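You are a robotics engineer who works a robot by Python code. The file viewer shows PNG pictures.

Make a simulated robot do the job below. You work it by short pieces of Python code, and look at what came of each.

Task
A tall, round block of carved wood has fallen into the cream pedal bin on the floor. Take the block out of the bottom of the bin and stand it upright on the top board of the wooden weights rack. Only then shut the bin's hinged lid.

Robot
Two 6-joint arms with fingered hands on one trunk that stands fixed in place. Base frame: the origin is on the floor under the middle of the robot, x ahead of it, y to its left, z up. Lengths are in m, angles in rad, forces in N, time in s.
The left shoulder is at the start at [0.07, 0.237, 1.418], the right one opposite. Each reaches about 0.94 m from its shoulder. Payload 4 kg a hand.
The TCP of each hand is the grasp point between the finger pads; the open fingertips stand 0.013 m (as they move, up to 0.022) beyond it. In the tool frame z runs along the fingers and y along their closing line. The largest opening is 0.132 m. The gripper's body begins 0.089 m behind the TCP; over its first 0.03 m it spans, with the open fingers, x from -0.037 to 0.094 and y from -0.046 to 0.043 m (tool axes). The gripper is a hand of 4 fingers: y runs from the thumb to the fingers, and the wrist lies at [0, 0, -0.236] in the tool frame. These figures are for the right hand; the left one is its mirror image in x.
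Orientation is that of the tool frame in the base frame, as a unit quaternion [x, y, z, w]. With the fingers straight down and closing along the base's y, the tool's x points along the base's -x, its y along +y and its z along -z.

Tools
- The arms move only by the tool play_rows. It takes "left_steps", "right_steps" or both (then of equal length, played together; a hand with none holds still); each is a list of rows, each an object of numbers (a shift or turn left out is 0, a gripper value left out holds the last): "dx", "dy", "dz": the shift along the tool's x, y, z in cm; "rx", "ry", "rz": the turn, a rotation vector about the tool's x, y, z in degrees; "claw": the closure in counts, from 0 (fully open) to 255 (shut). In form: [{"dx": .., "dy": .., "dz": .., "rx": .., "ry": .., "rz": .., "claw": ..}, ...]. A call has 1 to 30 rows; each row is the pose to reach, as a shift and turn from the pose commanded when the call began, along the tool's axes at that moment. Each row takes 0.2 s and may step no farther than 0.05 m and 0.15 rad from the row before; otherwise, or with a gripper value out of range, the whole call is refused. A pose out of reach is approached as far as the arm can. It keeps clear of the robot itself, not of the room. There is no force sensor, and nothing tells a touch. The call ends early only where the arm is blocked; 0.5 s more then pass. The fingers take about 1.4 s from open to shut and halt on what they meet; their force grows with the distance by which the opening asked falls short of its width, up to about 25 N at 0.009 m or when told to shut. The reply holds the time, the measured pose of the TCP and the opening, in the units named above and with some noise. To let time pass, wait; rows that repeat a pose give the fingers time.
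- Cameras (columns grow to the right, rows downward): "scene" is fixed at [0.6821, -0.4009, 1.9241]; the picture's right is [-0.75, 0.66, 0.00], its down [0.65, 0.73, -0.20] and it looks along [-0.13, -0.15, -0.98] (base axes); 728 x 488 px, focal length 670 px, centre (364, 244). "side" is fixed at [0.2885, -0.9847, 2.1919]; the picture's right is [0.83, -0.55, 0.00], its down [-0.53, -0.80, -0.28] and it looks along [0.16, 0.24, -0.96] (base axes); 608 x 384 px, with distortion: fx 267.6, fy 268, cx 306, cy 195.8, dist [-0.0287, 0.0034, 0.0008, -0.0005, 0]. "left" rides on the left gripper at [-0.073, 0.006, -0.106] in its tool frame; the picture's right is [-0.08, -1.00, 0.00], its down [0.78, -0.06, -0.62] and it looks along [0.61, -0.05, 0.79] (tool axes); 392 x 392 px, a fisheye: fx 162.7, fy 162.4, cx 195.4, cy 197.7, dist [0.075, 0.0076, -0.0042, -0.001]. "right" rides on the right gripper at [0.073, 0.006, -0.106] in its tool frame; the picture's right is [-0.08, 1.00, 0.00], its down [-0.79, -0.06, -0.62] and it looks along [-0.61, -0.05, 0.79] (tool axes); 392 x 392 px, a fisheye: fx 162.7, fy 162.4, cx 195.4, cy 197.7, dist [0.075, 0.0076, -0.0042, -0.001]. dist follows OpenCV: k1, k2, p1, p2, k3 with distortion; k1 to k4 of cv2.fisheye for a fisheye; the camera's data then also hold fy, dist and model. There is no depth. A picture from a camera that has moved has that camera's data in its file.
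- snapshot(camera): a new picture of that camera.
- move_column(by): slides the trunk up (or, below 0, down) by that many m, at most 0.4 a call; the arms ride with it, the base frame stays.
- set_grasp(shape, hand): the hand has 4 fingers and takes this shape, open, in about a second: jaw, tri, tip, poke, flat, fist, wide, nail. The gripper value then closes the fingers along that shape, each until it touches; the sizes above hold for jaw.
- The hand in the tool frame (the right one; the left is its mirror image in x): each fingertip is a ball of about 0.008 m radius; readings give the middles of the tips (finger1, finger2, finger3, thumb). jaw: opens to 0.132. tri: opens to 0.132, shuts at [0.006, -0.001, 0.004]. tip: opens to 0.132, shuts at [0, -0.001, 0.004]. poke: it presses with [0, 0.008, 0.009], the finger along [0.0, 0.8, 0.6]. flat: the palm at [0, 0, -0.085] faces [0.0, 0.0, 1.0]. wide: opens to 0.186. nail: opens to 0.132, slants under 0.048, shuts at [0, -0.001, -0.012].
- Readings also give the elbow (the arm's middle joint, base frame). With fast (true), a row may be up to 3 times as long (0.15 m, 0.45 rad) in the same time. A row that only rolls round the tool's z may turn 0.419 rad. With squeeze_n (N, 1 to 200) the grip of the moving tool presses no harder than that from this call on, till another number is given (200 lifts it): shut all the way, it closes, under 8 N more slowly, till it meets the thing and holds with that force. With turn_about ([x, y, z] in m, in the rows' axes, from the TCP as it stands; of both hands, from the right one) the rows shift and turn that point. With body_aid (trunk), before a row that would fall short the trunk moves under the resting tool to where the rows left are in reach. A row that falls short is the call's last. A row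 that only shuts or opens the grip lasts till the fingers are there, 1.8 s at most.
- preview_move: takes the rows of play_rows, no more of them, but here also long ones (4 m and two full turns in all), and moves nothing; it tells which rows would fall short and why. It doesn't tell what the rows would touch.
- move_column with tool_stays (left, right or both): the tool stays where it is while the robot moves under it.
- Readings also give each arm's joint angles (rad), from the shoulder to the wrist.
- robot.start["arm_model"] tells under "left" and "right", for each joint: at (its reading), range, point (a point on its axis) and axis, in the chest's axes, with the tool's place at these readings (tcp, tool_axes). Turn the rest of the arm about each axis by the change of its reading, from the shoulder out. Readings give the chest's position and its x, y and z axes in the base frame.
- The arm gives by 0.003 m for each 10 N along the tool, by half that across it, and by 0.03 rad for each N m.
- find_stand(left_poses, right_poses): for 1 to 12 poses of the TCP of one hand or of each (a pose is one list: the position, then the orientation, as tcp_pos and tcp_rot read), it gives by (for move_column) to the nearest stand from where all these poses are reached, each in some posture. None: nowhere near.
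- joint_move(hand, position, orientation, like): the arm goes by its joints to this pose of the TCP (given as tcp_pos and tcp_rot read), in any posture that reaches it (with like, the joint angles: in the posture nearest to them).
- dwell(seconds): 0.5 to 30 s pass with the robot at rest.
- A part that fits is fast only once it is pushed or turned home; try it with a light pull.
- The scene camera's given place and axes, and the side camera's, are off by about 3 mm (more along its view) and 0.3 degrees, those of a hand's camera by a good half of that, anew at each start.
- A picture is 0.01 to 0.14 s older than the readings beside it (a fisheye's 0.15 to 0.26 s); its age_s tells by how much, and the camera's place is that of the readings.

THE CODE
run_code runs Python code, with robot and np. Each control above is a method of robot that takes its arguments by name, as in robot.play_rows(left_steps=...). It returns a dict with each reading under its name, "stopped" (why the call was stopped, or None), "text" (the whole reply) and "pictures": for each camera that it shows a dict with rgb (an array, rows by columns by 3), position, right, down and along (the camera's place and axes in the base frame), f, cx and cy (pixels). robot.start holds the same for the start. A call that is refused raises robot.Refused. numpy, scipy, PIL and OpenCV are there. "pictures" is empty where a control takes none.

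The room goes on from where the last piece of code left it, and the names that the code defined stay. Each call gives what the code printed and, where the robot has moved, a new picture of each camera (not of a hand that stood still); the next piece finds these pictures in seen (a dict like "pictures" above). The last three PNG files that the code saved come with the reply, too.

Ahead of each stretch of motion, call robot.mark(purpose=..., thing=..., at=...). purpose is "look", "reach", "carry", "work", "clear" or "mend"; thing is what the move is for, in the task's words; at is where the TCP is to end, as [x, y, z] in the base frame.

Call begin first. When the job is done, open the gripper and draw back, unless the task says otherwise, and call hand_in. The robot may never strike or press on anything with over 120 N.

Request:
begin()

```text
The code runs in /workdir/runs/start0.
clock: 0.0
left_tcp_pos: [0.6996, 0.2371, 0.9734]
left_tcp_rot: [0.0, 1.0, -0.001, 0.0]
left_finger_gap: 0.1317
left_shape: jaw
left_fingertips: [[-0.0229, 0.0738, 0.0052], [0.0001, 0.0735, 0.0054], [0.0235, 0.0739, 0.0041], [-0.0003, -0.0764, 0.0043]]
left_joint angles: [0.831, 0.0, 0.0, 0.86, 0.0, -1.693, 1.571]
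left_elbow: [0.3549, 0.2378, 1.1978]
right_tcp_pos: [0.3701, -0.5165, 0.9723]
right_tcp_rot: [0.0, 1.0, 0.0, 0.0]
right_finger_gap: 0.1318
right_shape: jaw
right_fingertips: [[0.0228, 0.0744, 0.0042], [-0.0001, 0.0739, 0.005], [-0.0233, 0.0744, 0.0046], [-0.0006, -0.0749, 0.003]]
right_joint angles: [-0.607, 1.574, 0.0, 1.894, -1.784, 0.997, 1.957]
right_elbow: [0.0965, -0.5947, 1.4008]
trunk travel left (down, up): [-0.9, 0.04]
chest position: [0.0009, 0.0007, 1.4176]
chest axes: [[1.0, -0.0001, -0.0003], [0.0001, 1.0, 0.0001], [0.0003, -0.0001, 1.0]]
at 0 s; pictures: scene, right, left, side
```

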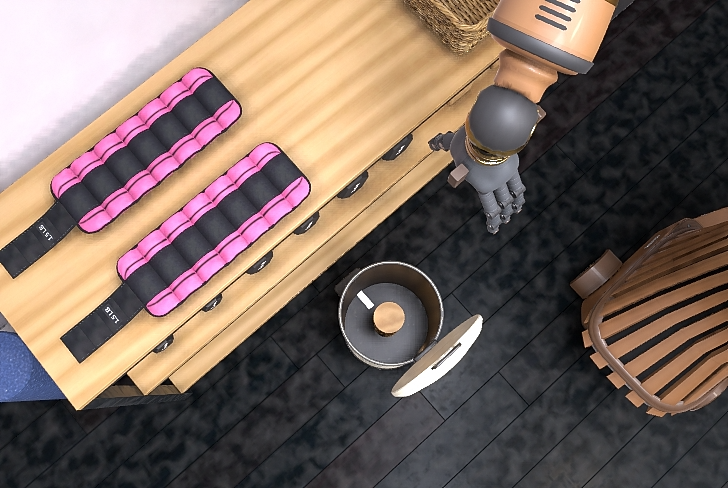

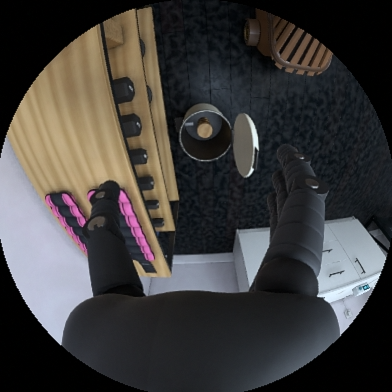

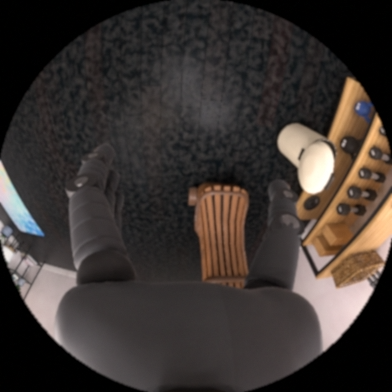

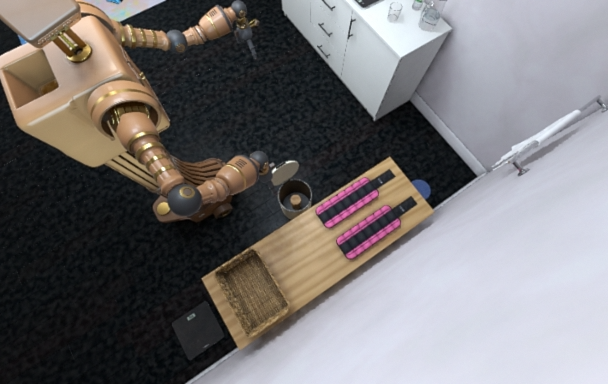

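```python
import cv2, json
from PIL import Image
S=robot.start
for k,v in S.items():
    if k not in('pictures','text'): print(k, v)
for c,p in S['pictures'].items():
    print(c,{k:v for k,v in p.items() if k!='rgb'})
def crop(p,x0,y0,x1,y1,s,name,gamma=1.0):
    im=p['rgb'][y0:y1,x0:x1]
    im=cv2.resize(im,None,fx=s,fy=s,interpolation=cv2.INTER_CUBIC)
    if gamma!=1: im=(255*(im/255.)**gamma).astype(np.uint8)
    Image.fromarray(im).save(name)
P=S['pictures']
crop(P['scene'],320,240,500,420,6,'a.png',0.8)
crop(P['right'],165,85,275,195,9,'b.png',0.7)
crop(P['left'],262,100,392,230,8,'c.png',0.8)
```

```text
stopped None
clock 0.0
left_tcp_pos [0.6996, 0.2371, 0.9734]
left_tcp_rot [0.0, 1.0, -0.001, 0.0]
left_finger_gap 0.1317
left_shape jaw
left_fingertips [[-0.0229, 0.0738, 0.0052], [0.0001, 0.0735, 0.0054], [0.0235, 0.0739, 0.0041], [-0.0003, -0.0764, 0.0043]]
left_joint angles [0.831, 0.0, 0.0, 0.86, 0.0, -1.693, 1.571]
left_elbow [0.3549, 0.2378, 1.1978]
right_tcp_pos [0.3701, -0.5165, 0.9723]
right_tcp_rot [0.0, 1.0, 0.0, 0.0]
right_finger_gap 0.1318
right_shape jaw
right_fingertips [[0.0228, 0.0744, 0.0042], [-0.0001, 0.0739, 0.005], [-0.0233, 0.0744, 0.0046], [-0.0006, -0.0749, 0.003]]
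right_joint angles [-0.607, 1.574, 0.0, 1.894, -1.784, 0.997, 1.957]
right_elbow [0.0965, -0.5947, 1.4008]
trunk travel left (down, up) [-0.9, 0.04]
chest position [0.0009, 0.0007, 1.4176]
chest axes [[1.0, -0.0001, -0.0003], [0.0001, 1.0, 0.0001], [0.0003, -0.0001, 1.0]]
arm_model {'left': {'at': [0.83147, 0.00017, 0.0, 0.86097, 0.00017, -1.69245, 1.57097], 'range': [[-1.15192, 2.96706], [-0.40143, 2.56563], [0.0, 0.0], [0.03491, 2.51327], [-2.86234, 2.86234], [-2.00713, 2.00713], [-3.00197, 3.00197]], 'point': [[0.0695, 0.1639, 0.0003], [0.0695, 0.2368, 0.0003], [0.149, 0.2368, -0.0722], [0.3555, 0.2369, -0.218], [0.4678, 0.2369, -0.2358], [0.6984, 0.2369, -0.2075], [0.6984, 0.2369, -0.2625]], 'axis': [[0.0, -1.0, 0.0001], [0.6736, 0.0001, 0.7391], [0.0, 0.0, 0.0], [0.0001, -1.0, 0.0], [-0.9926, -0.0001, -0.1217], [0.0001, -1.0, 0.0001], [-0.0003, 0.0001, 1.0]], 'slides': [False, False, False, False, False, False, False], 'tcp': [0.6984, 0.2369, -0.4439], 'tool_axes': [[-1.0, -0.0002, -0.0003], [-0.0002, 1.0, -0.0001], [0.0003, -0.0001, -1.0]]}, 'right': {'at': [-0.6079, 1.57394, 0.0, 1.89316, -1.78442, 0.99728, 1.95704], 'range': [[-1.15192, 2.96706], [-0.40143, 2.56563], [0.0, 0.0], [0.03491, 2.51327], [-2.86234, 2.86234], [-2.00713, 2.00713], [-3.00197, 3.00197]], 'point': [[0.0695, -0.1637, 0.0003], [0.0695, -0.2366, 0.0003], [0.0697, -0.3441, 0.0006], [0.0959, -0.595, -0.0166], [0.1891, -0.59, -0.0814], [0.3699, -0.5165, -0.2074], [0.3699, -0.5165, -0.2624]], 'axis': [[0.0, -1.0, 0.0001], [-0.821, 0.0, 0.5709], [0.0, 0.0, 0.0], [0.5709, 0.0033, 0.821], [0.7782, 0.3167, -0.5423], [-0.3769, 0.9263, 0.0002], [0.0003, 0.0003, -1.0]], 'slides': [False, False, False, False, False, False, False], 'tcp': [0.3699, -0.5164, -0.4438], 'tool_axes': [[-1.0, -0.0001, -0.0003],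 [-0.0001, 1.0, 0.0003], [0.0003, 0.0003, -1.0]]}}
scene {'position': array([ 0.6821, -0.4009,  1.9241]), 'right': array([-0.7499,  0.6615,  0.    ]), 'down': array([ 0.6478,  0.7344, -0.2024]), 'along': array([-0.1339, -0.1518, -0.9793]), 'f': 670.4, 'cx': 364.0, 'cy': 244.0, 'age_s': 0.087}
right {'position': array([ 0.2975, -0.5116,  1.0796]), 'right': array([7.73e-02, 9.97e-01, 9.00e-04]), 'down': array([ 0.7854, -0.0614,  0.6158]), 'along': array([ 0.6141, -0.0469, -0.7879]), 'f': 162.7, 'cx': 195.4, 'cy': 197.7, 'fy': 162.4, 'dist': array([ 0.075 ,  0.0076, -0.0042, -0.001 ]), 'model': 'fisheye', 'age_s': 0.199}
left {'position': array([0.7713, 0.2413, 1.079 ]), 'right': array([ 7.76e-02, -9.97e-01, -1.00e-04]), 'down': array([-0.7853, -0.0613,  0.6161]), 'along': array([-0.6142, -0.0478, -0.7876]), 'f': 162.7, 'cx': 195.4, 'cy': 197.7, 'fy': 162.4, 'dist': array([ 0.075 ,  0.0076, -0.0042, -0.001 ]), 'model': 'fisheye', 'age_s': 0.253}
side {'position': array([ 0.2885, -0.9847,  2.1919]), 'right': array([ 0.8336, -0.5523,  0.    ]), 'down': array([-0.5298, -0.7996, -0.2827]), 'along': array([ 0.1561,  0.2357, -0.9592]), 'f': 267.6, 'cx': 306.0, 'cy': 195.8, 'fy': 268.0, 'dist': array([-0.0287,  0.0034,  0.0008, -0.0005,  0.    ]), 'model': 'radial', 'age_s': 0.1}
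at 0 s; pictures: a.png, b.png, c.png
```

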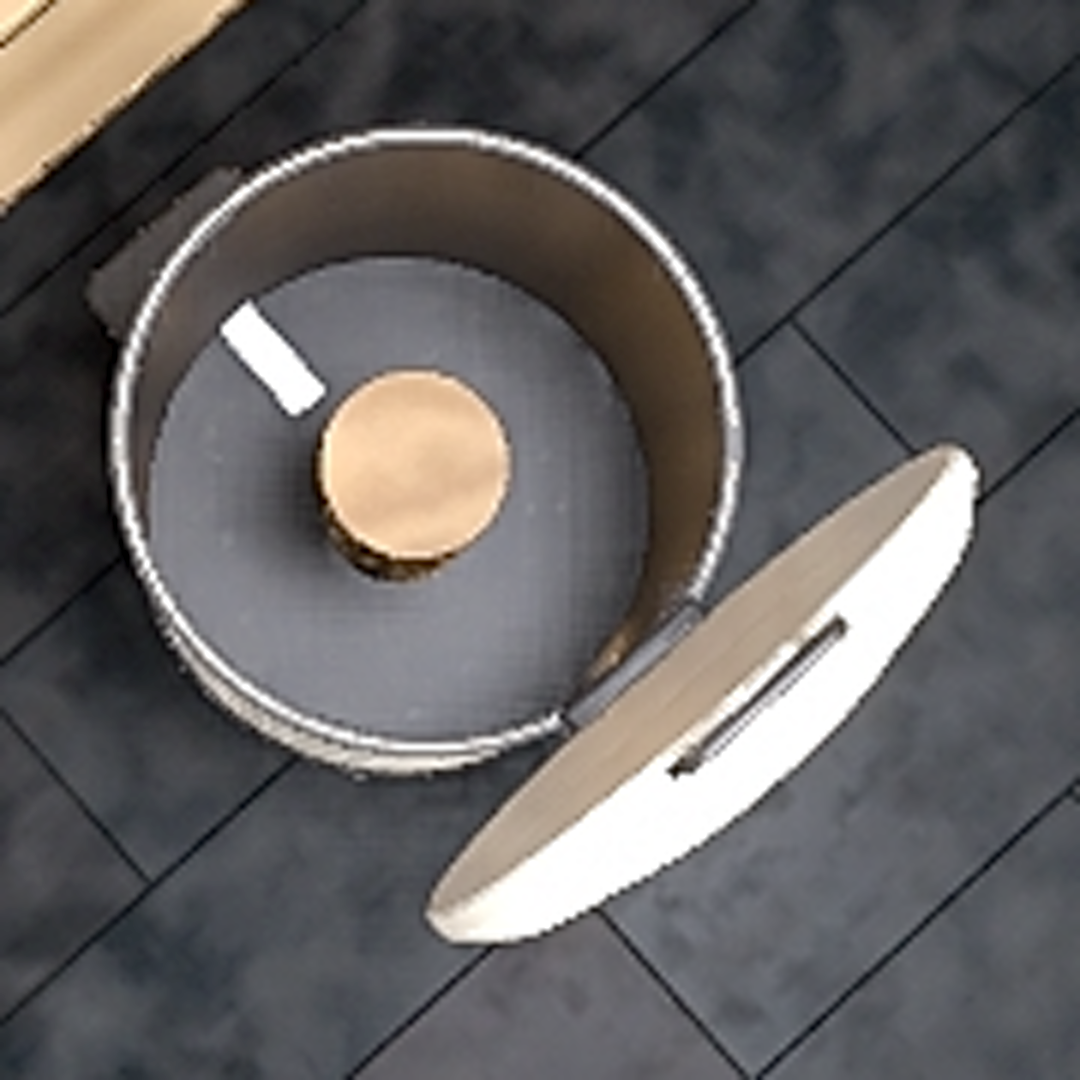

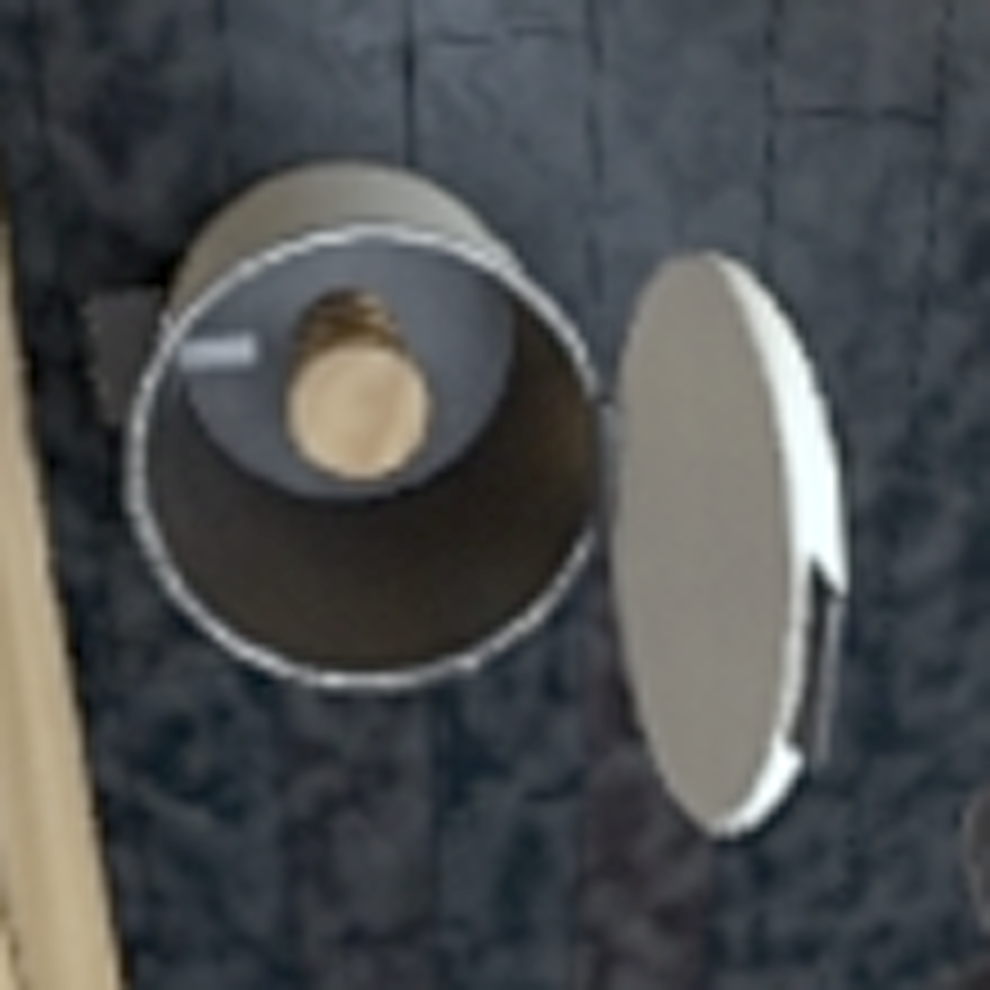

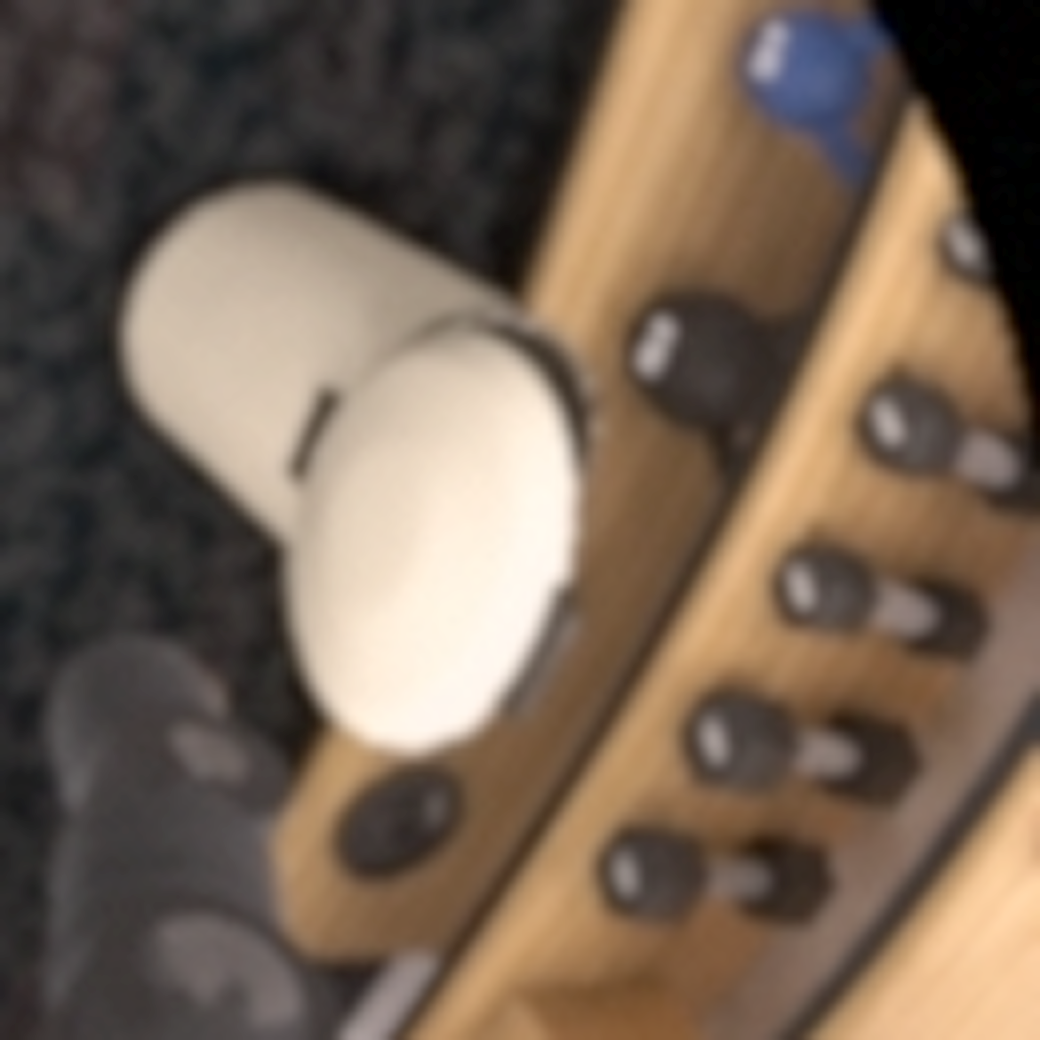

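```python
from scipy.spatial.transform import Rotation as Rot
from scipy.optimize import least_squares
np.set_printoptions(precision=4,suppress=True)
def camR(p):
    M=np.array([p['right'],p['down'],p['along']],float).T
    U,_,Vt=np.linalg.svd(M); return U@Vt
def proj(p,X):
    X=np.atleast_2d(np.array(X,float)); c=(X-p['position'])@camR(p)
    fx=p['f']; fy=p.get('fy',fx); m=p.get('model')
    if m=='fisheye':
        r=np.hypot(c[:,0],c[:,1]); th=np.arctan2(r,c[:,2]); k=p['dist']
        td=th*(1+k[0]*th**2+k[1]*th**4+k[2]*th**6+k[3]*th**8)
        x=c[:,0]/np.maximum(r,1e-9)*td; y=c[:,1]/np.maximum(r,1e-9)*td
    else:
        x=c[:,0]/c[:,2]; y=c[:,1]/c[:,2]
        if m=='radial':
            k1,k2,p1,p2,k3=p['dist']; r2=x*x+y*y; d=1+k1*r2+k2*r2**2+k3*r2**3
            x,y=x*d+2*p1*x*y+p2*(r2+2*x*x), y*d+p1*(r2+2*y*y)+2*p2*x*y
    return np.stack([fx*x+p['cx'],fy*y+p['cy']],1)
def ray(p,uv):
    fx=p['f']; fy=p.get('fy',fx); m=p.get('model')
    x=(uv[0]-p['cx'])/fx; y=(uv[1]-p['cy'])/fy
    if m=='fisheye':
        td=np.hypot(x,y); th=td; k=p['dist']
        for i in range(30): th=th-(th*(1+k[0]*th**2+k[1]*th**4+k[2]*th**6+k[3]*th**8)-td)/(1+3*k[0]*th**2+5*k[1]*th**4+7*k[2]*th**6+9*k[3]*th**8)
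        d=np.array([x/td*np.sin(th),y/td*np.sin(th),np.cos(th)])
    elif m=='radial':
        q=cv2.undistortPoints(np.array([[[uv[0],uv[1]]]],float),np.array([[fx,0,p['cx']],[0,fy,p['cy']],[0,0,1]]),np.array(p['dist']))[0,0]
        d=np.array([q[0],q[1],1])
    else: d=np.array([x,y,1])
    d=camR(p)@d; return d/np.linalg.norm(d)
def onz(p,uv,z):
    d=ray(p,uv); return p['position']+d*(z-p['position'][2])/d[2]
def tri(*obs):
    A=np.zeros((3,3)); b=np.zeros(3)
    for p,uv in obs:
        d=ray(p,uv); M=np.eye(3)-np.outer(d,d); A+=M; b+=M@p['position']
    X=np.linalg.solve(A,b)
    return X,[np.round(proj(p,X)[0]-np.array(uv),1).tolist() for p,uv in obs]
def cp(x0,y0,s): return lambda u,v:(x0+(u+.5)/s-.5,y0+(v+.5)/s-.5)
a=cp(320,240,6); b=cp(165,85,9); c=cp(262,100,8)
sc,rt,lf,sd=P['scene'],P['right'],P['left'],P['side']
print('block top',tri((sc,a(414,464)),(rt,b(358,411))))
print('block top',tri((sc,a(414,464)),(rt,b(358,411)),(sd,(295.5,199.5))))
print('rim ctr',tri((sc,a(427,442)),(rt,b(368,457))))
print('handle end',tri((sc,a(843,625)),(rt,b(825,570)),(lf,c(520,712))))
print('handle end',tri((sc,a(680,772)),(rt,b(808,760)),(lf,c(572,600))))
print('white strip end',tri((sc,a(312,403)),(rt,b(255,350))))
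crop(sd,255,145,335,225,12,'a.png',0.8)
crop(sd,190,140,450,360,4,'b.png',0.9)
crop(rt,0,0,200,300,4,'c.png',0.8)
```

```text
block top (array([ 0.5261, -0.4817,  0.208 ]), [[0.3, 0.2], [-0.2, 0.0]])
block top (array([ 0.5259, -0.4809,  0.2152]), [[0.6, 0.1], [0.1, 0.4], [0.0, 0.2]])
rim ctr (array([ 0.5254, -0.4807,  0.3075]), [[0.1, 0.1], [-0.1, 0.0]])
handle end (array([ 0.4905, -0.3342,  0.6033]), [[0.1, -1.3], [-0.4, 1.7], [-1.1, 0.4]])
handle end (array([ 0.5624, -0.3321,  0.6031]), [[0.9, -0.2], [-0.3, 0.4], [-0.1, -0.1]])
white strip end (array([ 0.5258, -0.5448,  0.0166]), [[0.1, 0.1], [-0.1, 0.0]])
at 0 s; pictures: a.png, b.png, c.png
```

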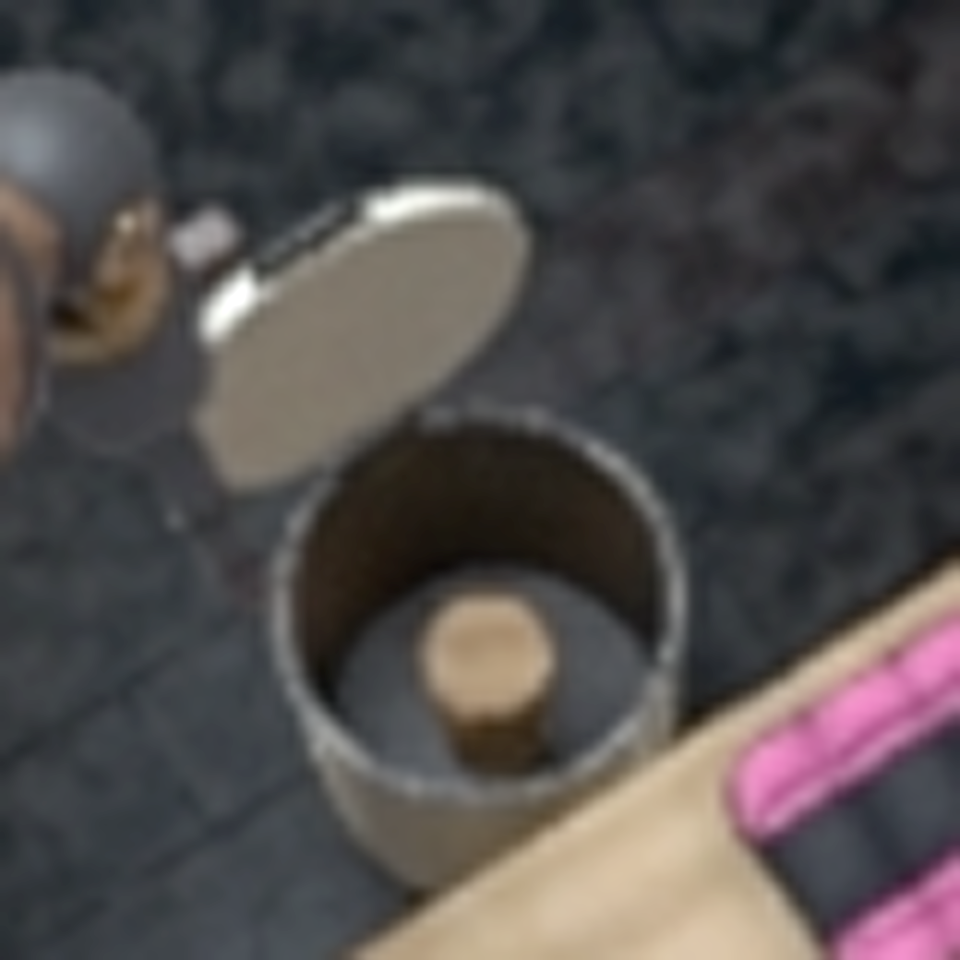

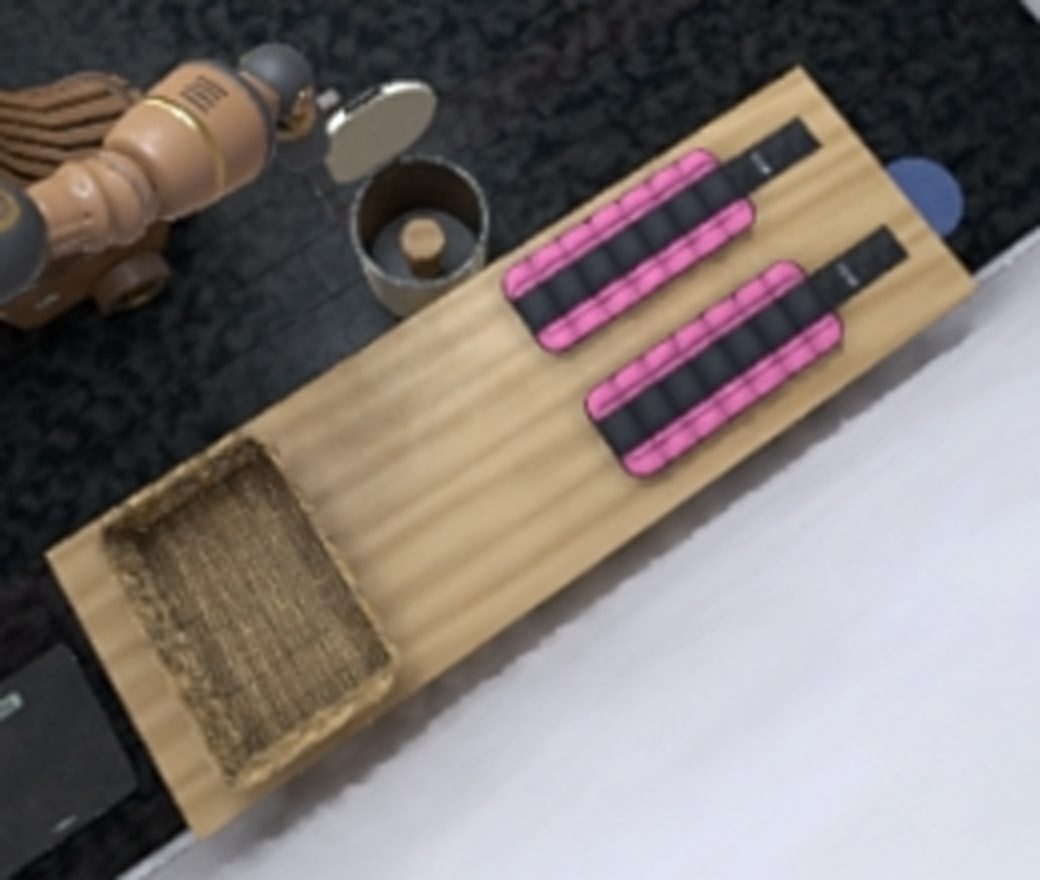

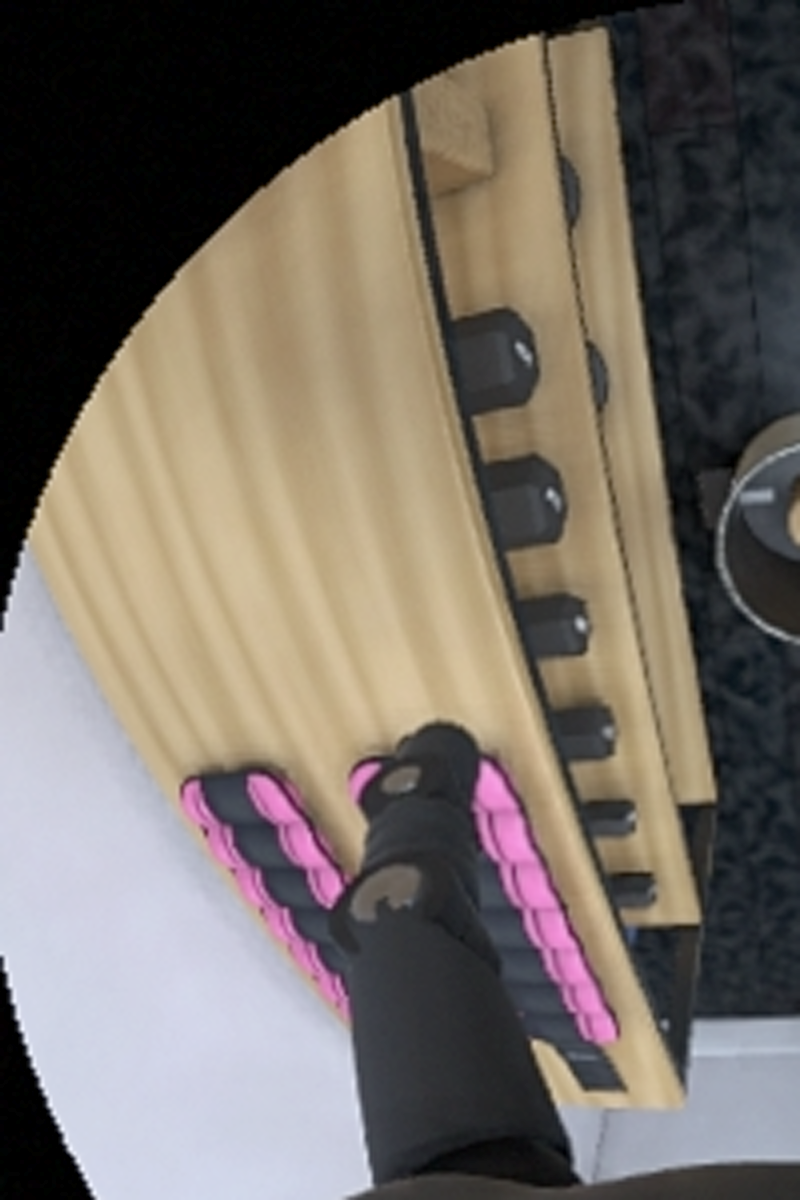

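```python
d=cp(190,140,4); e=cp(0,0,4)
print('rack corner',tri((sc,(78,410)),(sd,d(799,66)),(rt,e(683,1107))))
print('rack corner sc+sd',tri((sc,(78,410)),(sd,d(799,66))))
print('strap corner',tri((sc,(79,363)),(sd,d(800,118)),(rt,e(627,1090))))
print('strap corner',tri((sc,(60,337)),(sd,d(821,146))))
print('strap2 corner',tri((sc,(13,279)),(sd,d(886,225))))
print('mid shelf',tri((sc,(145,395)),(rt,e(699,925))))
print('low shelf',tri((sc,(184,393)),(rt,e(716,803))))
for z in (0.8,0.83,0.86):
    print(z,[onz(sd,d(*q),z) for q in [(799,66),(977,287),(203,838),(45,553),(255,435),(398,670),(505,285),(550,352),(590,405),(635,478)]])
# rim and block radii
for q in [(430,135),(120,440),(735,440),(420,750),(210,226),(650,226),(215,670)]:
    X=onz(sc,a(*q),0.31); print(q,X,np.hypot(X[0]-.5254,X[1]+.4807))
for q in [(320,464),(510,464),(414,370),(414,558)]:
    X=onz(sc,a(*q),0.21); print(q,X,np.hypot(X[0]-.526,X[1]+.4815))
```

```text
rack corner (array([ 1.0864, -0.6967,  0.7157]), [[1.1, -0.9], [0.5, 0.6], [0.9, 0.4]])
rack corner sc+sd (array([ 1.0844, -0.6941,  0.7231]), [[1.2, -0.3], [0.3, -0.1]])
strap corner (array([ 1.0367, -0.761 ,  0.715 ]), [[1.3, -0.8], [0.4, 0.1], [0.4, 0.1]])
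strap corner (array([ 1.0295, -0.8137,  0.73  ]), [[2.2, -0.5], [0.6, -0.2]])
strap2 corner (array([ 1.0355, -0.9588,  0.7201]), [[1.5, -0.3], [0.5, -0.1]])
mid shelf (array([ 1.058 , -0.6988,  0.4247]), [[-0.4, -0.6], [0.3, -0.0]])
low shelf (array([ 1.0521, -0.6937,  0.1313]), [[-0.5, -0.6], [0.3, -0.0]])
0.8 [array([ 1.0408, -0.7088,  0.8   ]), array([ 1.0395, -1.0943,  0.8   ]), array([-0.153 , -1.0955,  0.8   ]), array([-0.159 , -0.7084,  0.8   ]), array([ 0.1347, -0.7277,  0.8   ]), array([ 0.1366, -1.0659,  0.8   ]), array([ 0.5127, -0.7416,  0.8   ]), array([ 0.5115, -0.8486,  0.8   ]), array([ 0.5153, -0.9339,  0.8   ]), array([ 0.5096, -1.0407,  0.8   ])]
0.83 [array([ 1.0246, -0.7147,  0.83  ]), array([ 1.0233, -1.0919,  0.83  ]), array([-0.1435, -1.0931,  0.83  ]), array([-0.1494, -0.7143,  0.83  ]), array([ 0.138 , -0.7332,  0.83  ]), array([ 0.1399, -1.0642,  0.83  ]), array([ 0.5079, -0.7468,  0.83  ]), array([ 0.5067, -0.8515,  0.83  ]), array([ 0.5104, -0.935 ,  0.83  ]), array([ 0.5049, -1.0395,  0.83  ])]
0.86 [array([ 1.0084, -0.7207,  0.86  ]), array([ 1.0071, -1.0895,  0.86  ]), array([-0.134 , -1.0907,  0.86  ]), array([-0.1398, -0.7203,  0.86  ]), array([ 0.1413, -0.7387,  0.86  ]), array([ 0.1432, -1.0624,  0.86  ]), array([ 0.5031, -0.7521,  0.86  ]), array([ 0.5019, -0.8545,  0.86  ]), array([ 0.5055, -0.9361,  0.86  ]), array([ 0.5001, -1.0383,  0.86  ])]
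(430, 135) [ 0.4413 -0.5732  0.31  ] 0.1249800348121284
(120, 440) [ 0.6176 -0.5629  0.31  ] 0.12350821296895313
(735, 440) [ 0.4325 -0.3997  0.31  ] 0.12325482645835785
(420, 750) [ 0.609  -0.3921  0.31  ] 0.12183214472983481
(210, 226) [ 0.5333 -0.6043  0.31  ] 0.12383324804963096
(650, 226) [ 0.3994 -0.4862  0.31  ] 0.12610452259292945
(215, 670) [ 0.6491 -0.4691  0.31  ] 0.12427939455482417
(320, 464) [ 0.5564 -0.5089  0.21  ] 0.04098029383055785
(510, 464) [ 0.4958 -0.4555  0.21  ] 0.03988468457096136
(414, 370) [ 0.4997 -0.5124  0.21  ] 0.040599362493187165
(414, 558) [ 0.553  -0.4529  0.21  ] 0.03933209959046984
at 0 s; pictures: none, as the robot has not moved
```

```python
AM=S['arm_model']
def fk(side,q,chest):
    m=AM[side]; R=np.eye(3); t=np.zeros(3); pts=[]
    for i in range(7):
        p=np.array(m['point'][i]); ax=np.array(m['axis'][i],float)
        pts.append(R@p+t+chest)
        if np.linalg.norm(ax)<.5: continue
        Ri=Rot.from_rotvec(ax/np.linalg.norm(ax)*(q[i]-m['at'][i])).as_matrix()
        t=R@(p-Ri@p)+t; R=R@Ri
    return R@np.array(m['tcp'])+t+chest, R@np.array(m['tool_axes']).T, np.array(pts)
def ik(side,pos,Rm,chest,q0):
    idx=[0,1,3,4,5,6]; rg=np.array(AM[side]['range'])[idx]
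    def f(x):
        q=np.zeros(7); q[idx]=x; p,R,_=fk(side,q,chest)
        return np.r_[p-pos,0.3*Rot.from_matrix(R@Rm.T).as_rotvec()]
    r=least_squares(f,np.clip(np.array(q0)[idx],rg[:,0]+1e-4,rg[:,1]-1e-4),bounds=(rg[:,0],rg[:,1]))
    q=np.zeros(7); q[idx]=r.x; return q,np.linalg.norm(r.fun)
Rdown=Rot.from_quat([0,1,0,0]).as_matrix()
def Rz(d): return Rot.from_euler('z',d,degrees=True).as_matrix()
def Rx(d): return Rot.from_euler('x',d,degrees=True).as_matrix()
def Ry(d): return Rot.from_euler('y',d,degrees=True).as_matrix()
q0=S['right_joint angles']
print(fk('right',q0,np.array([0,0,1.4176])))
for cz in (0.9,0.85,0.8,0.75,0.7):
  for z in (0.165,0.3,0.5,0.65,0.8,0.92):
    q,er=ik('right',np.array([.526,-.481,z]),Rdown,np.array([0,0,cz]),q0)
    print(cz,z,q.round(2),round(er,4),'elbow',fk('right',q,np.array([0,0,cz]))[2][3])
for cz in (1.42,1.3,1.2,1.1,1.0,0.9):
    q,er=ik('right',np.array([.36,-.82,.87]),Rdown,np.array([0,0,cz]),q0)
    print('place',cz,q.round(2),round(er,4),'elbow',fk('right',q,np.array([0,0,cz]))[2][3])
```

```text
(array([ 0.3703, -0.5159,  0.9741]), array([[-1.    , -0.0006,  0.0013],
       [-0.0006,  1.    ,  0.0012],
       [-0.0013,  0.0012, -1.    ]]), array([[ 0.0695, -0.1637,  1.4179],
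       [ 0.0695, -0.2366,  1.4179],
       [ 0.0697, -0.3441,  1.4182],
       [ 0.0959, -0.595 ,  1.401 ],
       [ 0.1892, -0.5899,  1.3363],
       [ 0.37  , -0.5162,  1.2105],
       [ 0.3701, -0.5162,  1.1555]]))
0.9 0.165 [ 0.64  0.35  0.    0.18 -2.78  0.86  1.12] 0.0143 elbow [ 0.2968 -0.3582  0.6493]
0.9 0.3 [ 0.32  0.46  0.    1.08 -2.7   1.45  1.36] 0.0 elbow [ 0.2011 -0.3965  0.6061]
0.9 0.5 [-1.04  2.48  0.    1.55 -0.65  0.54  1.55] 0.0 elbow [ 0.3285 -0.458   1.0158]
0.9 0.65 [-0.64  2.39  0.    1.66 -0.8   0.86  1.65] 0.0 elbow [ 0.2512 -0.4812  1.0916]
0.9 0.8 [-0.38  2.45  0.    1.59 -0.69  1.18  1.58] 0.0 elbow [ 0.2012 -0.4648  1.1452]
0.9 0.92 [-0.3   2.57  0.    1.39 -0.55  1.43  1.47] 0.0007 elbow [ 0.1869 -0.4317  1.1788]
0.85 0.165 [ 0.47  0.38  0.    0.62 -2.77  1.15  1.23] 0.0 elbow [ 0.2471 -0.3706  0.5676]
0.85 0.3 [ 0.3   0.51  0.    1.24 -2.65  1.58  1.41] 0.0 elbow [ 0.1909 -0.4125  0.5609]
0.85 0.5 [-0.9   2.43  0.    1.61 -0.74  0.64  1.61] 0.0 elbow [ 0.3019 -0.4695  0.9957]
0.85 0.65 [-0.54  2.39  0.    1.66 -0.79  0.97  1.64] 0.0 elbow [ 0.2306 -0.4801  1.0605]
0.85 0.8 [-0.33  2.5   0.    1.52 -0.64  1.28  1.54] 0.0 elbow [ 0.1925 -0.4521  1.1108]
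0.85 0.92 [-0.25  2.57  0.    1.32 -0.53  1.52  1.43] 0.0179 elbow [ 0.1733 -0.4317  1.1342]
0.8 0.165 [ 0.36  0.43  0.    0.93 -2.73  1.34  1.31] 0.0 elbow [ 0.2138 -0.3857  0.5064]
0.8 0.3 [ 0.29  0.56  0.    1.37 -2.6   1.7   1.46] 0.0 elbow [ 0.1875 -0.4285  0.5198]
0.8 0.5 [-0.76  2.4   0.    1.65 -0.79  0.75  1.65] 0.0 elbow [ 0.2755 -0.4775  0.9705]
0.8 0.65 [-0.45  2.42  0.    1.63 -0.75  1.08  1.62] 0.0 elbow [ 0.2139 -0.4745  1.0283]
0.8 0.8 [-0.3   2.55  0.    1.43 -0.58  1.38  1.49] 0.0 elbow [ 0.188  -0.4373  1.0744]
0.8 0.92 [-0.21  2.57  0.    1.23 -0.51  1.6   1.39] 0.0379 elbow [ 0.1627 -0.4317  1.0878]
0.75 0.165 [ 0.31  0.48  0.    1.13 -2.69  1.49  1.37] 0.0 elbow [ 0.1972 -0.4013  0.457 ]
0.75 0.3 [-1.15  2.5   0.    1.52 -0.58  0.45  1.51] 0.01 elbow [ 0.3448 -0.4507  0.8387]
0.75 0.5 [-0.64  2.39  0.    1.66 -0.8   0.86  1.65] 0.0 elbow [ 0.2512 -0.4812  0.9416]
0.75 0.65 [-0.38  2.45  0.    1.59 -0.69  1.18  1.58] 0.0 elbow [ 0.2012 -0.4648  0.9952]
0.75 0.8 [-0.26  2.57  0.    1.35 -0.54  1.48  1.45] 0.0107 elbow [ 0.1783 -0.4317  1.0323]
0.75 0.92 [-0.18  2.57  0.    1.14 -0.48  1.68  1.35] 0.0605 elbow [ 0.1552 -0.4317  1.0401]
0.7 0.165 [ 0.29  0.53  0.    1.29 -2.64  1.62  1.43] 0.0 elbow [ 0.1893 -0.4173  0.4132]
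0.7 0.3 [-1.04  2.48  0.    1.55 -0.65  0.54  1.55] 0.0 elbow [ 0.3285 -0.458   0.8158]
0.7 0.5 [-0.54  2.39  0.    1.66 -0.79  0.97  1.64] 0.0 elbow [ 0.2306 -0.4801  0.9105]
0.7 0.65 [-0.33  2.5   0.    1.52 -0.64  1.28  1.54] 0.0 elbow [ 0.1925 -0.4521  0.9608]
0.7 0.8 [-0.22  2.57  0.    1.27 -0.52  1.57  1.41] 0.0296 elbow [ 0.1666 -0.4317  0.9865]
0.7 0.92 [-0.17  2.57  0.    1.05 -0.46  1.75  1.31] 0.0856 elbow [ 0.1506 -0.4317  0.9915]
place 1.42 [ 0.59  0.94  0.    0.18 -2.33  1.15  0.54] 0.0169 elbow [ 0.2137 -0.5261  1.2626]
place 1.3 [ 0.28  1.14  0.    0.69 -2.07  1.44  0.78] 0.0 elbow [ 0.1417 -0.5623  1.1656]
place 1.2 [ 0.12  1.36  0.    0.89 -1.81  1.53  0.91] 0.0 elbow [ 0.1096 -0.5868  1.1281]
place 1.1 [-0.05  1.61  0.    0.94 -1.51  1.55  0.95] 0.0 elbow [ 0.1015 -0.5948  1.1119]
place 1.0 [-0.13  1.81  0.    0.88 -1.3   1.62  0.9 ] 0.0 elbow [ 0.112  -0.5846  1.0811]
place 0.9 [-0.32  2.03  0.    0.65 -1.04  1.72  0.76] 0.0 elbow [ 0.1483 -0.5584  1.0406]
at 0 s; pictures: none, as the robot has not moved
```

```python
f_=cp(255,145,12)
# lid underside outline points
obs=[(sc,a(*q)) for q in [(428,912),(470,850),(530,775),(620,695),(720,600),(820,520),(900,468),(945,450),(940,478),(880,560),(800,640),(640,772),(540,850),(470,900)]]
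obs+=[(rt,b(*q)) for q in [(700,252),(650,285),(622,370),(612,500),(622,640),(660,760),(720,833),(770,770),(790,620),(788,480),(765,350),(735,275)]]
obs+=[(sd,f_(*q)) for q in [(240,490),(320,465),(420,405),(500,320),(528,250),(500,212),(420,215),(320,262),(240,325)]]
def lidres(x):
    cx_,cy_,cz_,ang,yaw,r=x
    n=Rz(yaw)@np.array([0,np.sin(np.radians(ang)),np.cos(np.radians(ang))])
    C=np.array([cx_,cy_,cz_]); e1=Rz(yaw)@np.array([1,0,0]); e2=np.cross(n,e1)
    t=np.linspace(0,2*np.pi,1500); pts=C+r*(np.outer(np.cos(t),e1)+np.outer(np.sin(t),e2))
    pr={id(p):proj(p,pts) for p in (sc,rt,sd)}
    return [np.min(np.linalg.norm(pr[id(p)]-np.array(uv),axis=1)) for p,uv in obs]
r=least_squares(lidres,[.526,-.345,.45,97,0,.128],x_scale=[.01,.01,.01,2,2,.01]); print(r.x,np.round(r.fun,1))
print('hinge ends',tri((sc,a(565,720)),(lf,c(328,395)),(rt,b(600,540))),tri((sc,a(700,603)),(lf,c(298,478)),(rt,b(605,405))))
print('hand block',tri((sc,(458,177)),(sd,f_(205,240))))
def circ(C,r,n=(0,0,1)):
    n=np.array(n,float); e1=np.array([1.,0,0]); e1=e1-n*(n@e1); e1/=np.linalg.norm(e1); e2=np.cross(n,e1); t=np.linspace(0,2*np.pi,72)
    return np.array(C)+r*(np.outer(np.cos(t),e1)+np.outer(np.sin(t),e2))
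def over(p,box,s,curves,name,gamma=.8):
    x0,y0,x1,y1=box
    im=cv2.resize(p['rgb'][y0:y1,x0:x1],None,fx=s,fy=s,interpolation=cv2.INTER_CUBIC); im=np.ascontiguousarray((255*(im/255.)**gamma).astype(np.uint8))
    for cu in curves:
        uv=(proj(p,cu)-[x0,y0]+.5)*s-.5
        if len(uv)==1: cv2.circle(im,tuple(int(v) for v in uv[0]),3,(255,0,0),-1)
        else: cv2.polylines(im,[np.round(uv).astype(np.int32)],False,(0,255,0),1)
    Image.fromarray(im).save(name)
cv=[circ((.526,-.481,.21),.04),circ((.526,-.481,.015),.04),circ((.526,-.481,.31),.124),circ((.526,-.481,.015),.12)]
over(sc,(320,240,500,420),6,cv,'a.png'); over(rt,(165,85,275,195),9,cv,'b.png',.7)
pts=fk('right',q0,np.array([0,0,1.4176]))[2]
ax=(pts[5]-pts[4]); L=np.linalg.norm(ax); ax/=L
over(sc,(400,0,660,250),4,[pts]+[circ(pts[5]-ax*s_,.055,ax) for s_ in (.1,.15,.2)],'c.png')
```

```text
[ 0.5245 -0.348   0.47   94.05   -0.2967  0.1262] [0.5 0.6 0.6 0.1 0.8 0.7 0.1 1.  1.  0.5 0.7 0.4 0.4 0.2 0.5 0.3 0.1 0.1
 0.1 0.7 0.3 0.1 0.7 0.4 0.2 1.  0.5 0.4 0.3 0.5 0.4 0.1 0.  0.2 0.4]
hinge ends (array([ 0.5631, -0.3583,  0.3257]), [[0.2, 2.7], [1.4, -0.4], [0.1, -1.8]]) (array([ 0.494 , -0.3583,  0.3226]), [[-0.7, 2.6], [0.4, 0.4], [-0.3, -1.0]])
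hand block (array([ 0.4201, -0.514 ,  1.1002]), [[1.0, -0.1], [0.3, 0.0]])
at 0 s; pictures: a.png, b.png, c.png
```

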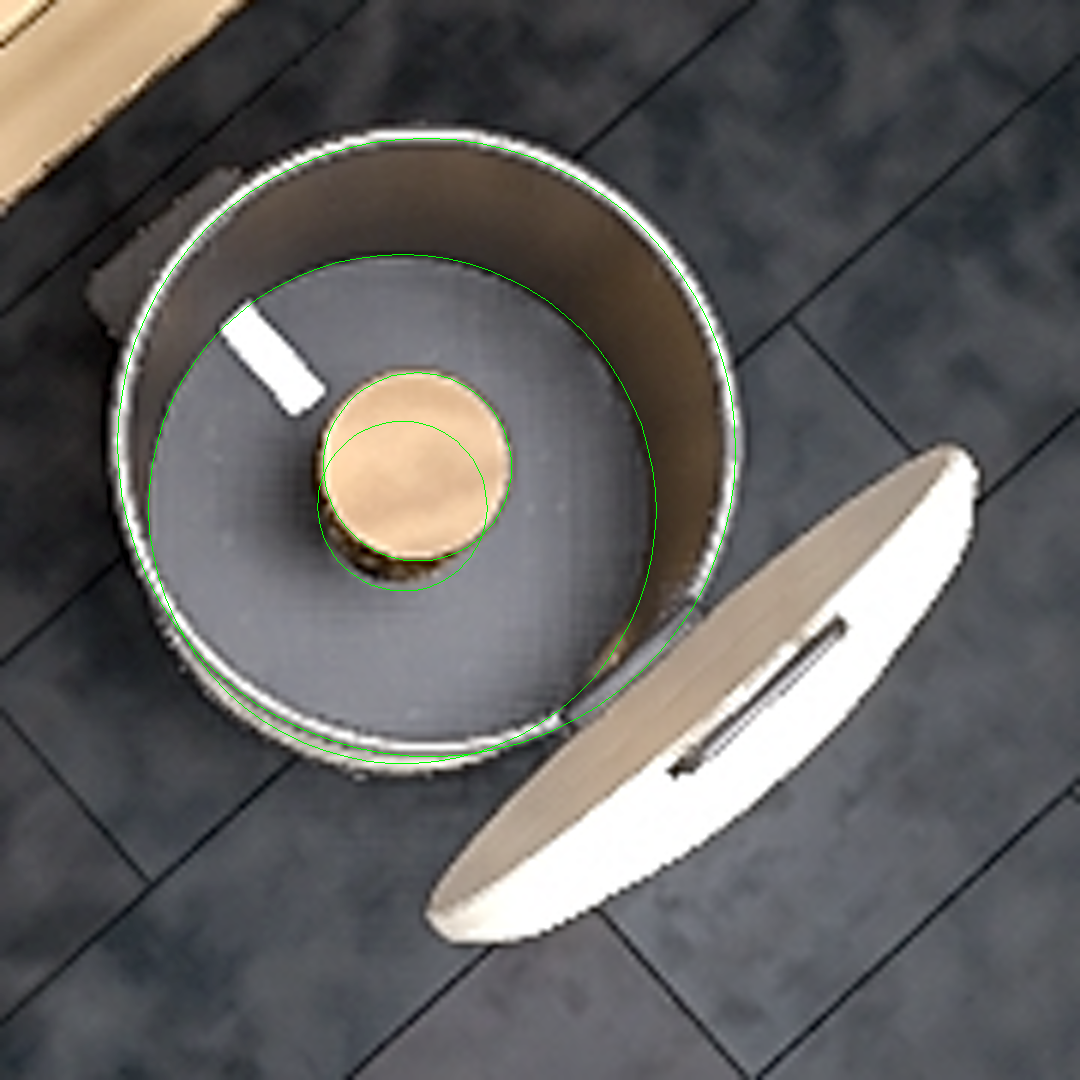

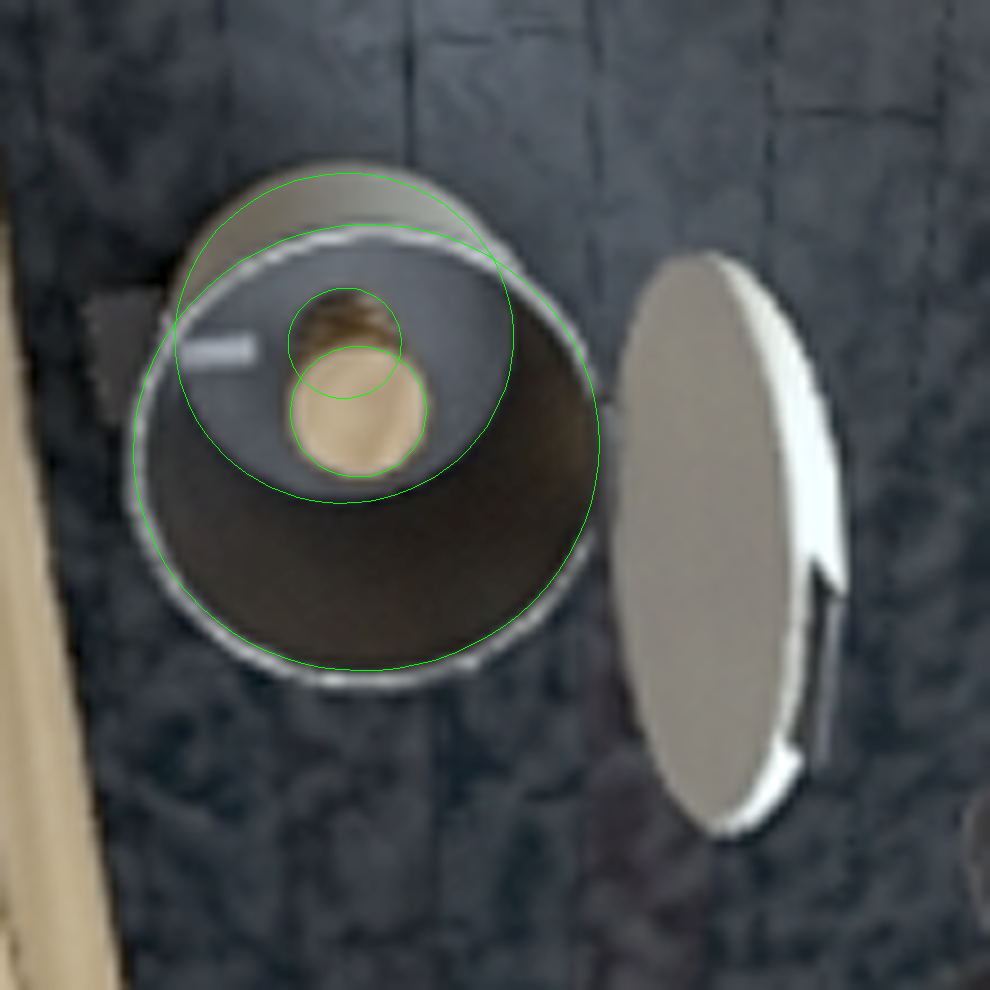

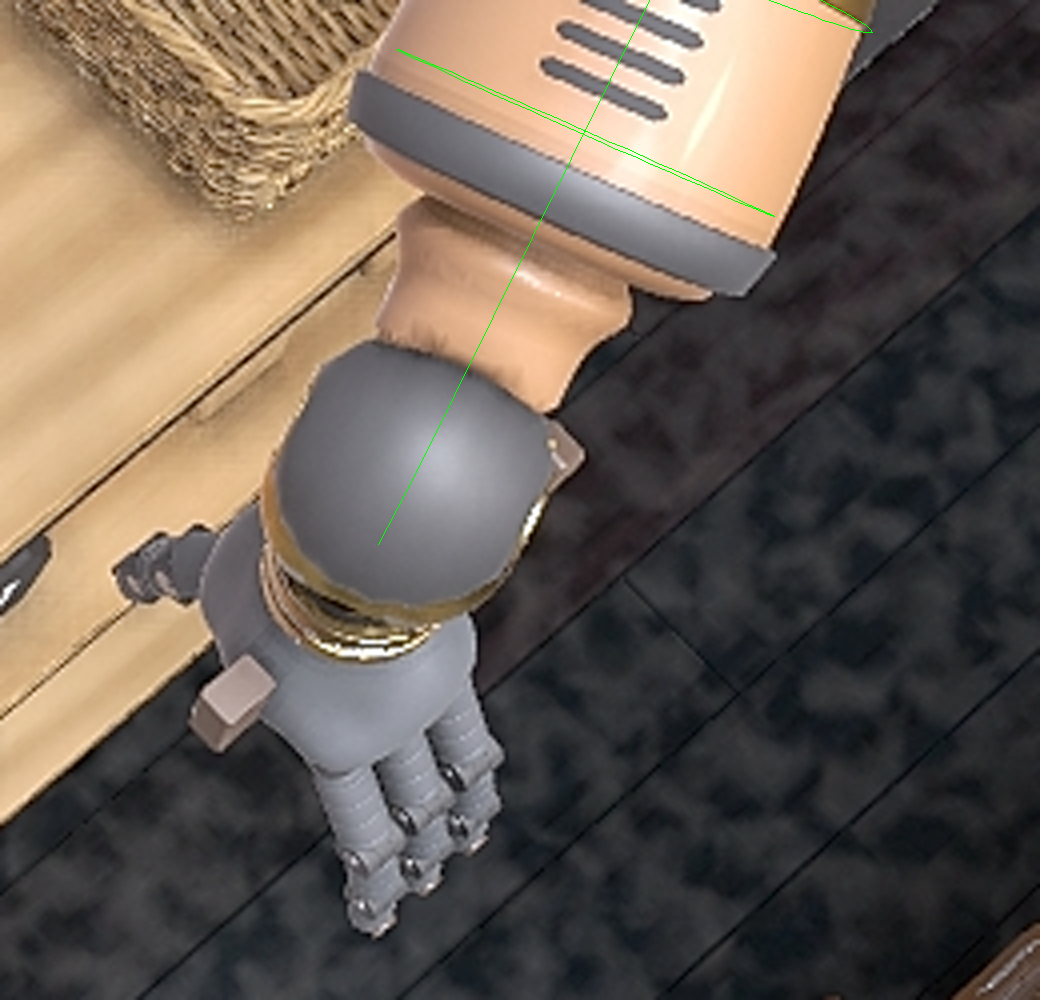

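```python
def fitcirc(obs,x0):
    def res(x):
        t=np.linspace(0,2*np.pi,1500); pts=np.array(x[:3])+x[3]*np.stack([np.cos(t),np.sin(t),0*t],1)
        pr={}
        for p,uv in obs:
            if id(p) not in pr: pr[id(p)]=proj(p,pts)
        return [np.min(np.linalg.norm(pr[id(p)]-np.array(uv),axis=1)) for p,uv in obs]
    r=least_squares(res,x0,x_scale=.01); return r.x,np.round(r.fun,1)
o=[(sc,a(*q)) for q in [(430,135),(120,440),(735,440),(420,750),(210,226),(648,226),(215,670)]]+[(rt,b(*q)) for q in [(368,232),(135,460),(368,682),(205,615),(530,618),(215,283),(530,287)]]+[(sd,f_(*q)) for q in [(280,600),(680,600),(480,797),(480,410),(335,742),(620,462)]]
print(fitcirc(o,[.526,-.481,.32,.124]))
lidC=np.array([.5245,-.348,.47]); 
nn=np.array([0,np.sin(np.radians(94)),np.cos(np.radians(94))])
lidpts=np.vstack([circ(lidC,r_,nn) for r_ in np.linspace(0.02,.127,8)]+[circ(lidC+.012*nn,.127,nn)])
rimpts=circ((.526,-.481,.335),.126)
def segd(Pn,A,B):
    t=np.clip((Pn-A)@(B-A)/((B-A)@(B-A)),0,1); return np.min(np.linalg.norm(Pn-(A+np.outer(t,B-A)),axis=1))
def clear(q,ch,pts_):
    J=fk('right',q,ch)[2]; ax=(J[5]-J[4]); ax/=np.linalg.norm(ax)
    return min(segd(pts_,J[5]-ax*.08,J[5]-ax*.33)-.064,segd(pts_,J[5],J[5]-ax*.08)-.042)
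qs=[.36,.43,0,.93,-2.73,1.34,1.31]
for cz in (0.86,0.82,0.78):
  for z in (0.17,0.22,0.27,0.35):
    ch=np.array([0,0,cz]); q,er=ik('right',np.array([.526,-.481,z]),Rdown,ch,qs)
    print(cz,z,q.round(2),round(er,4),'lid',round(clear(q,ch,lidpts),3),'rim',round(clear(q,ch,rimpts),3))
def rows_to(cur_p,cur_R,poses,claws=None):
    out=[]
    for i,(p,R) in enumerate(poses):
        dd=cur_R.T@(np.array(p)-cur_p)*100; rv=np.degrees(Rot.from_matrix(cur_R.T@R).as_rotvec())
        r=dict(dx=float(dd[0]),dy=float(dd[1]),dz=float(dd[2]),rx=float(rv[0]),ry=float(rv[1]),rz=float(rv[2]))
        if claws is not None and claws[i] is not None: r['claw']=int(round(claws[i]))
        out.append(r)
    return out
curp=np.array(S['right_tcp_pos']); curR=Rdown.copy()
print(robot.preview_move(right_steps=rows_to(curp,curR,[([.526,-.481,.90],Rdown)]))['text'])
print(robot.find_stand(right_poses=[[.526,-.481,.17,0,1,0,0],[.526,-.481,.35,0,1,0,0]])['text'])
```

```text
(array([ 0.5263, -0.4799,  0.3296,  0.1224]), array([0.1, 0.1, 0.5, 0.5, 0.1, 0.2, 0.6, 0.1, 0. , 0.1, 0.4, 0.2, 0.7,
       0.3, 0.2, 0.5, 0.9, 0.8, 0.2, 0.4]))
0.86 0.17 [ 0.48  0.38  0.    0.58 -2.77  1.12  1.22] 0.0 lid 0.018 rim 0.055
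0.86 0.22 [ 0.37  0.42  0.    0.91 -2.73  1.33  1.31] 0.0 lid 0.033 rim 0.084
0.86 0.27 [ 0.32  0.47  0.    1.11 -2.69  1.48  1.37] 0.0 lid 0.045 rim 0.119
0.86 0.35 [ 0.29  0.55  0.    1.35 -2.61  1.67  1.45] 0.0 lid 0.064 rim 0.173
0.82 0.17 [ 0.38  0.41  0.    0.85 -2.74  1.29  1.29] 0.0 lid 0.028 rim 0.039
0.82 0.22 [ 0.32  0.46  0.    1.08 -2.7   1.45  1.36] 0.0 lid 0.039 rim 0.072
0.82 0.27 [ 0.3   0.51  0.    1.24 -2.65  1.58  1.41] 0.0 lid 0.05 rim 0.106
0.82 0.35 [ 0.3   0.6   0.    1.44 -2.56  1.76  1.49] 0.0 lid 0.067 rim 0.159
0.78 0.17 [ 0.33  0.45  0.    1.04 -2.71  1.42  1.34] 0.0 lid 0.035 rim 0.026
0.78 0.22 [ 0.3   0.5   0.    1.21 -2.66  1.55  1.4 ] 0.0 lid 0.045 rim 0.059
0.78 0.27 [ 0.29  0.55  0.    1.35 -2.61  1.67  1.45] 0.0 lid 0.055 rim 0.093
0.78 0.35 [ 0.33  0.64  0.    1.51 -2.52  1.85  1.53] 0.0 lid 0.07 rim 0.143
every row is in reach
right fingertips at the last pose, as now bent (base frame): [[0.503, -0.407, 0.896], [0.526, -0.407, 0.896], [0.549, -0.407, 0.896], [0.526, -0.556, 0.897]]
by: -0.8
at 0 s; pictures: scene, side
```

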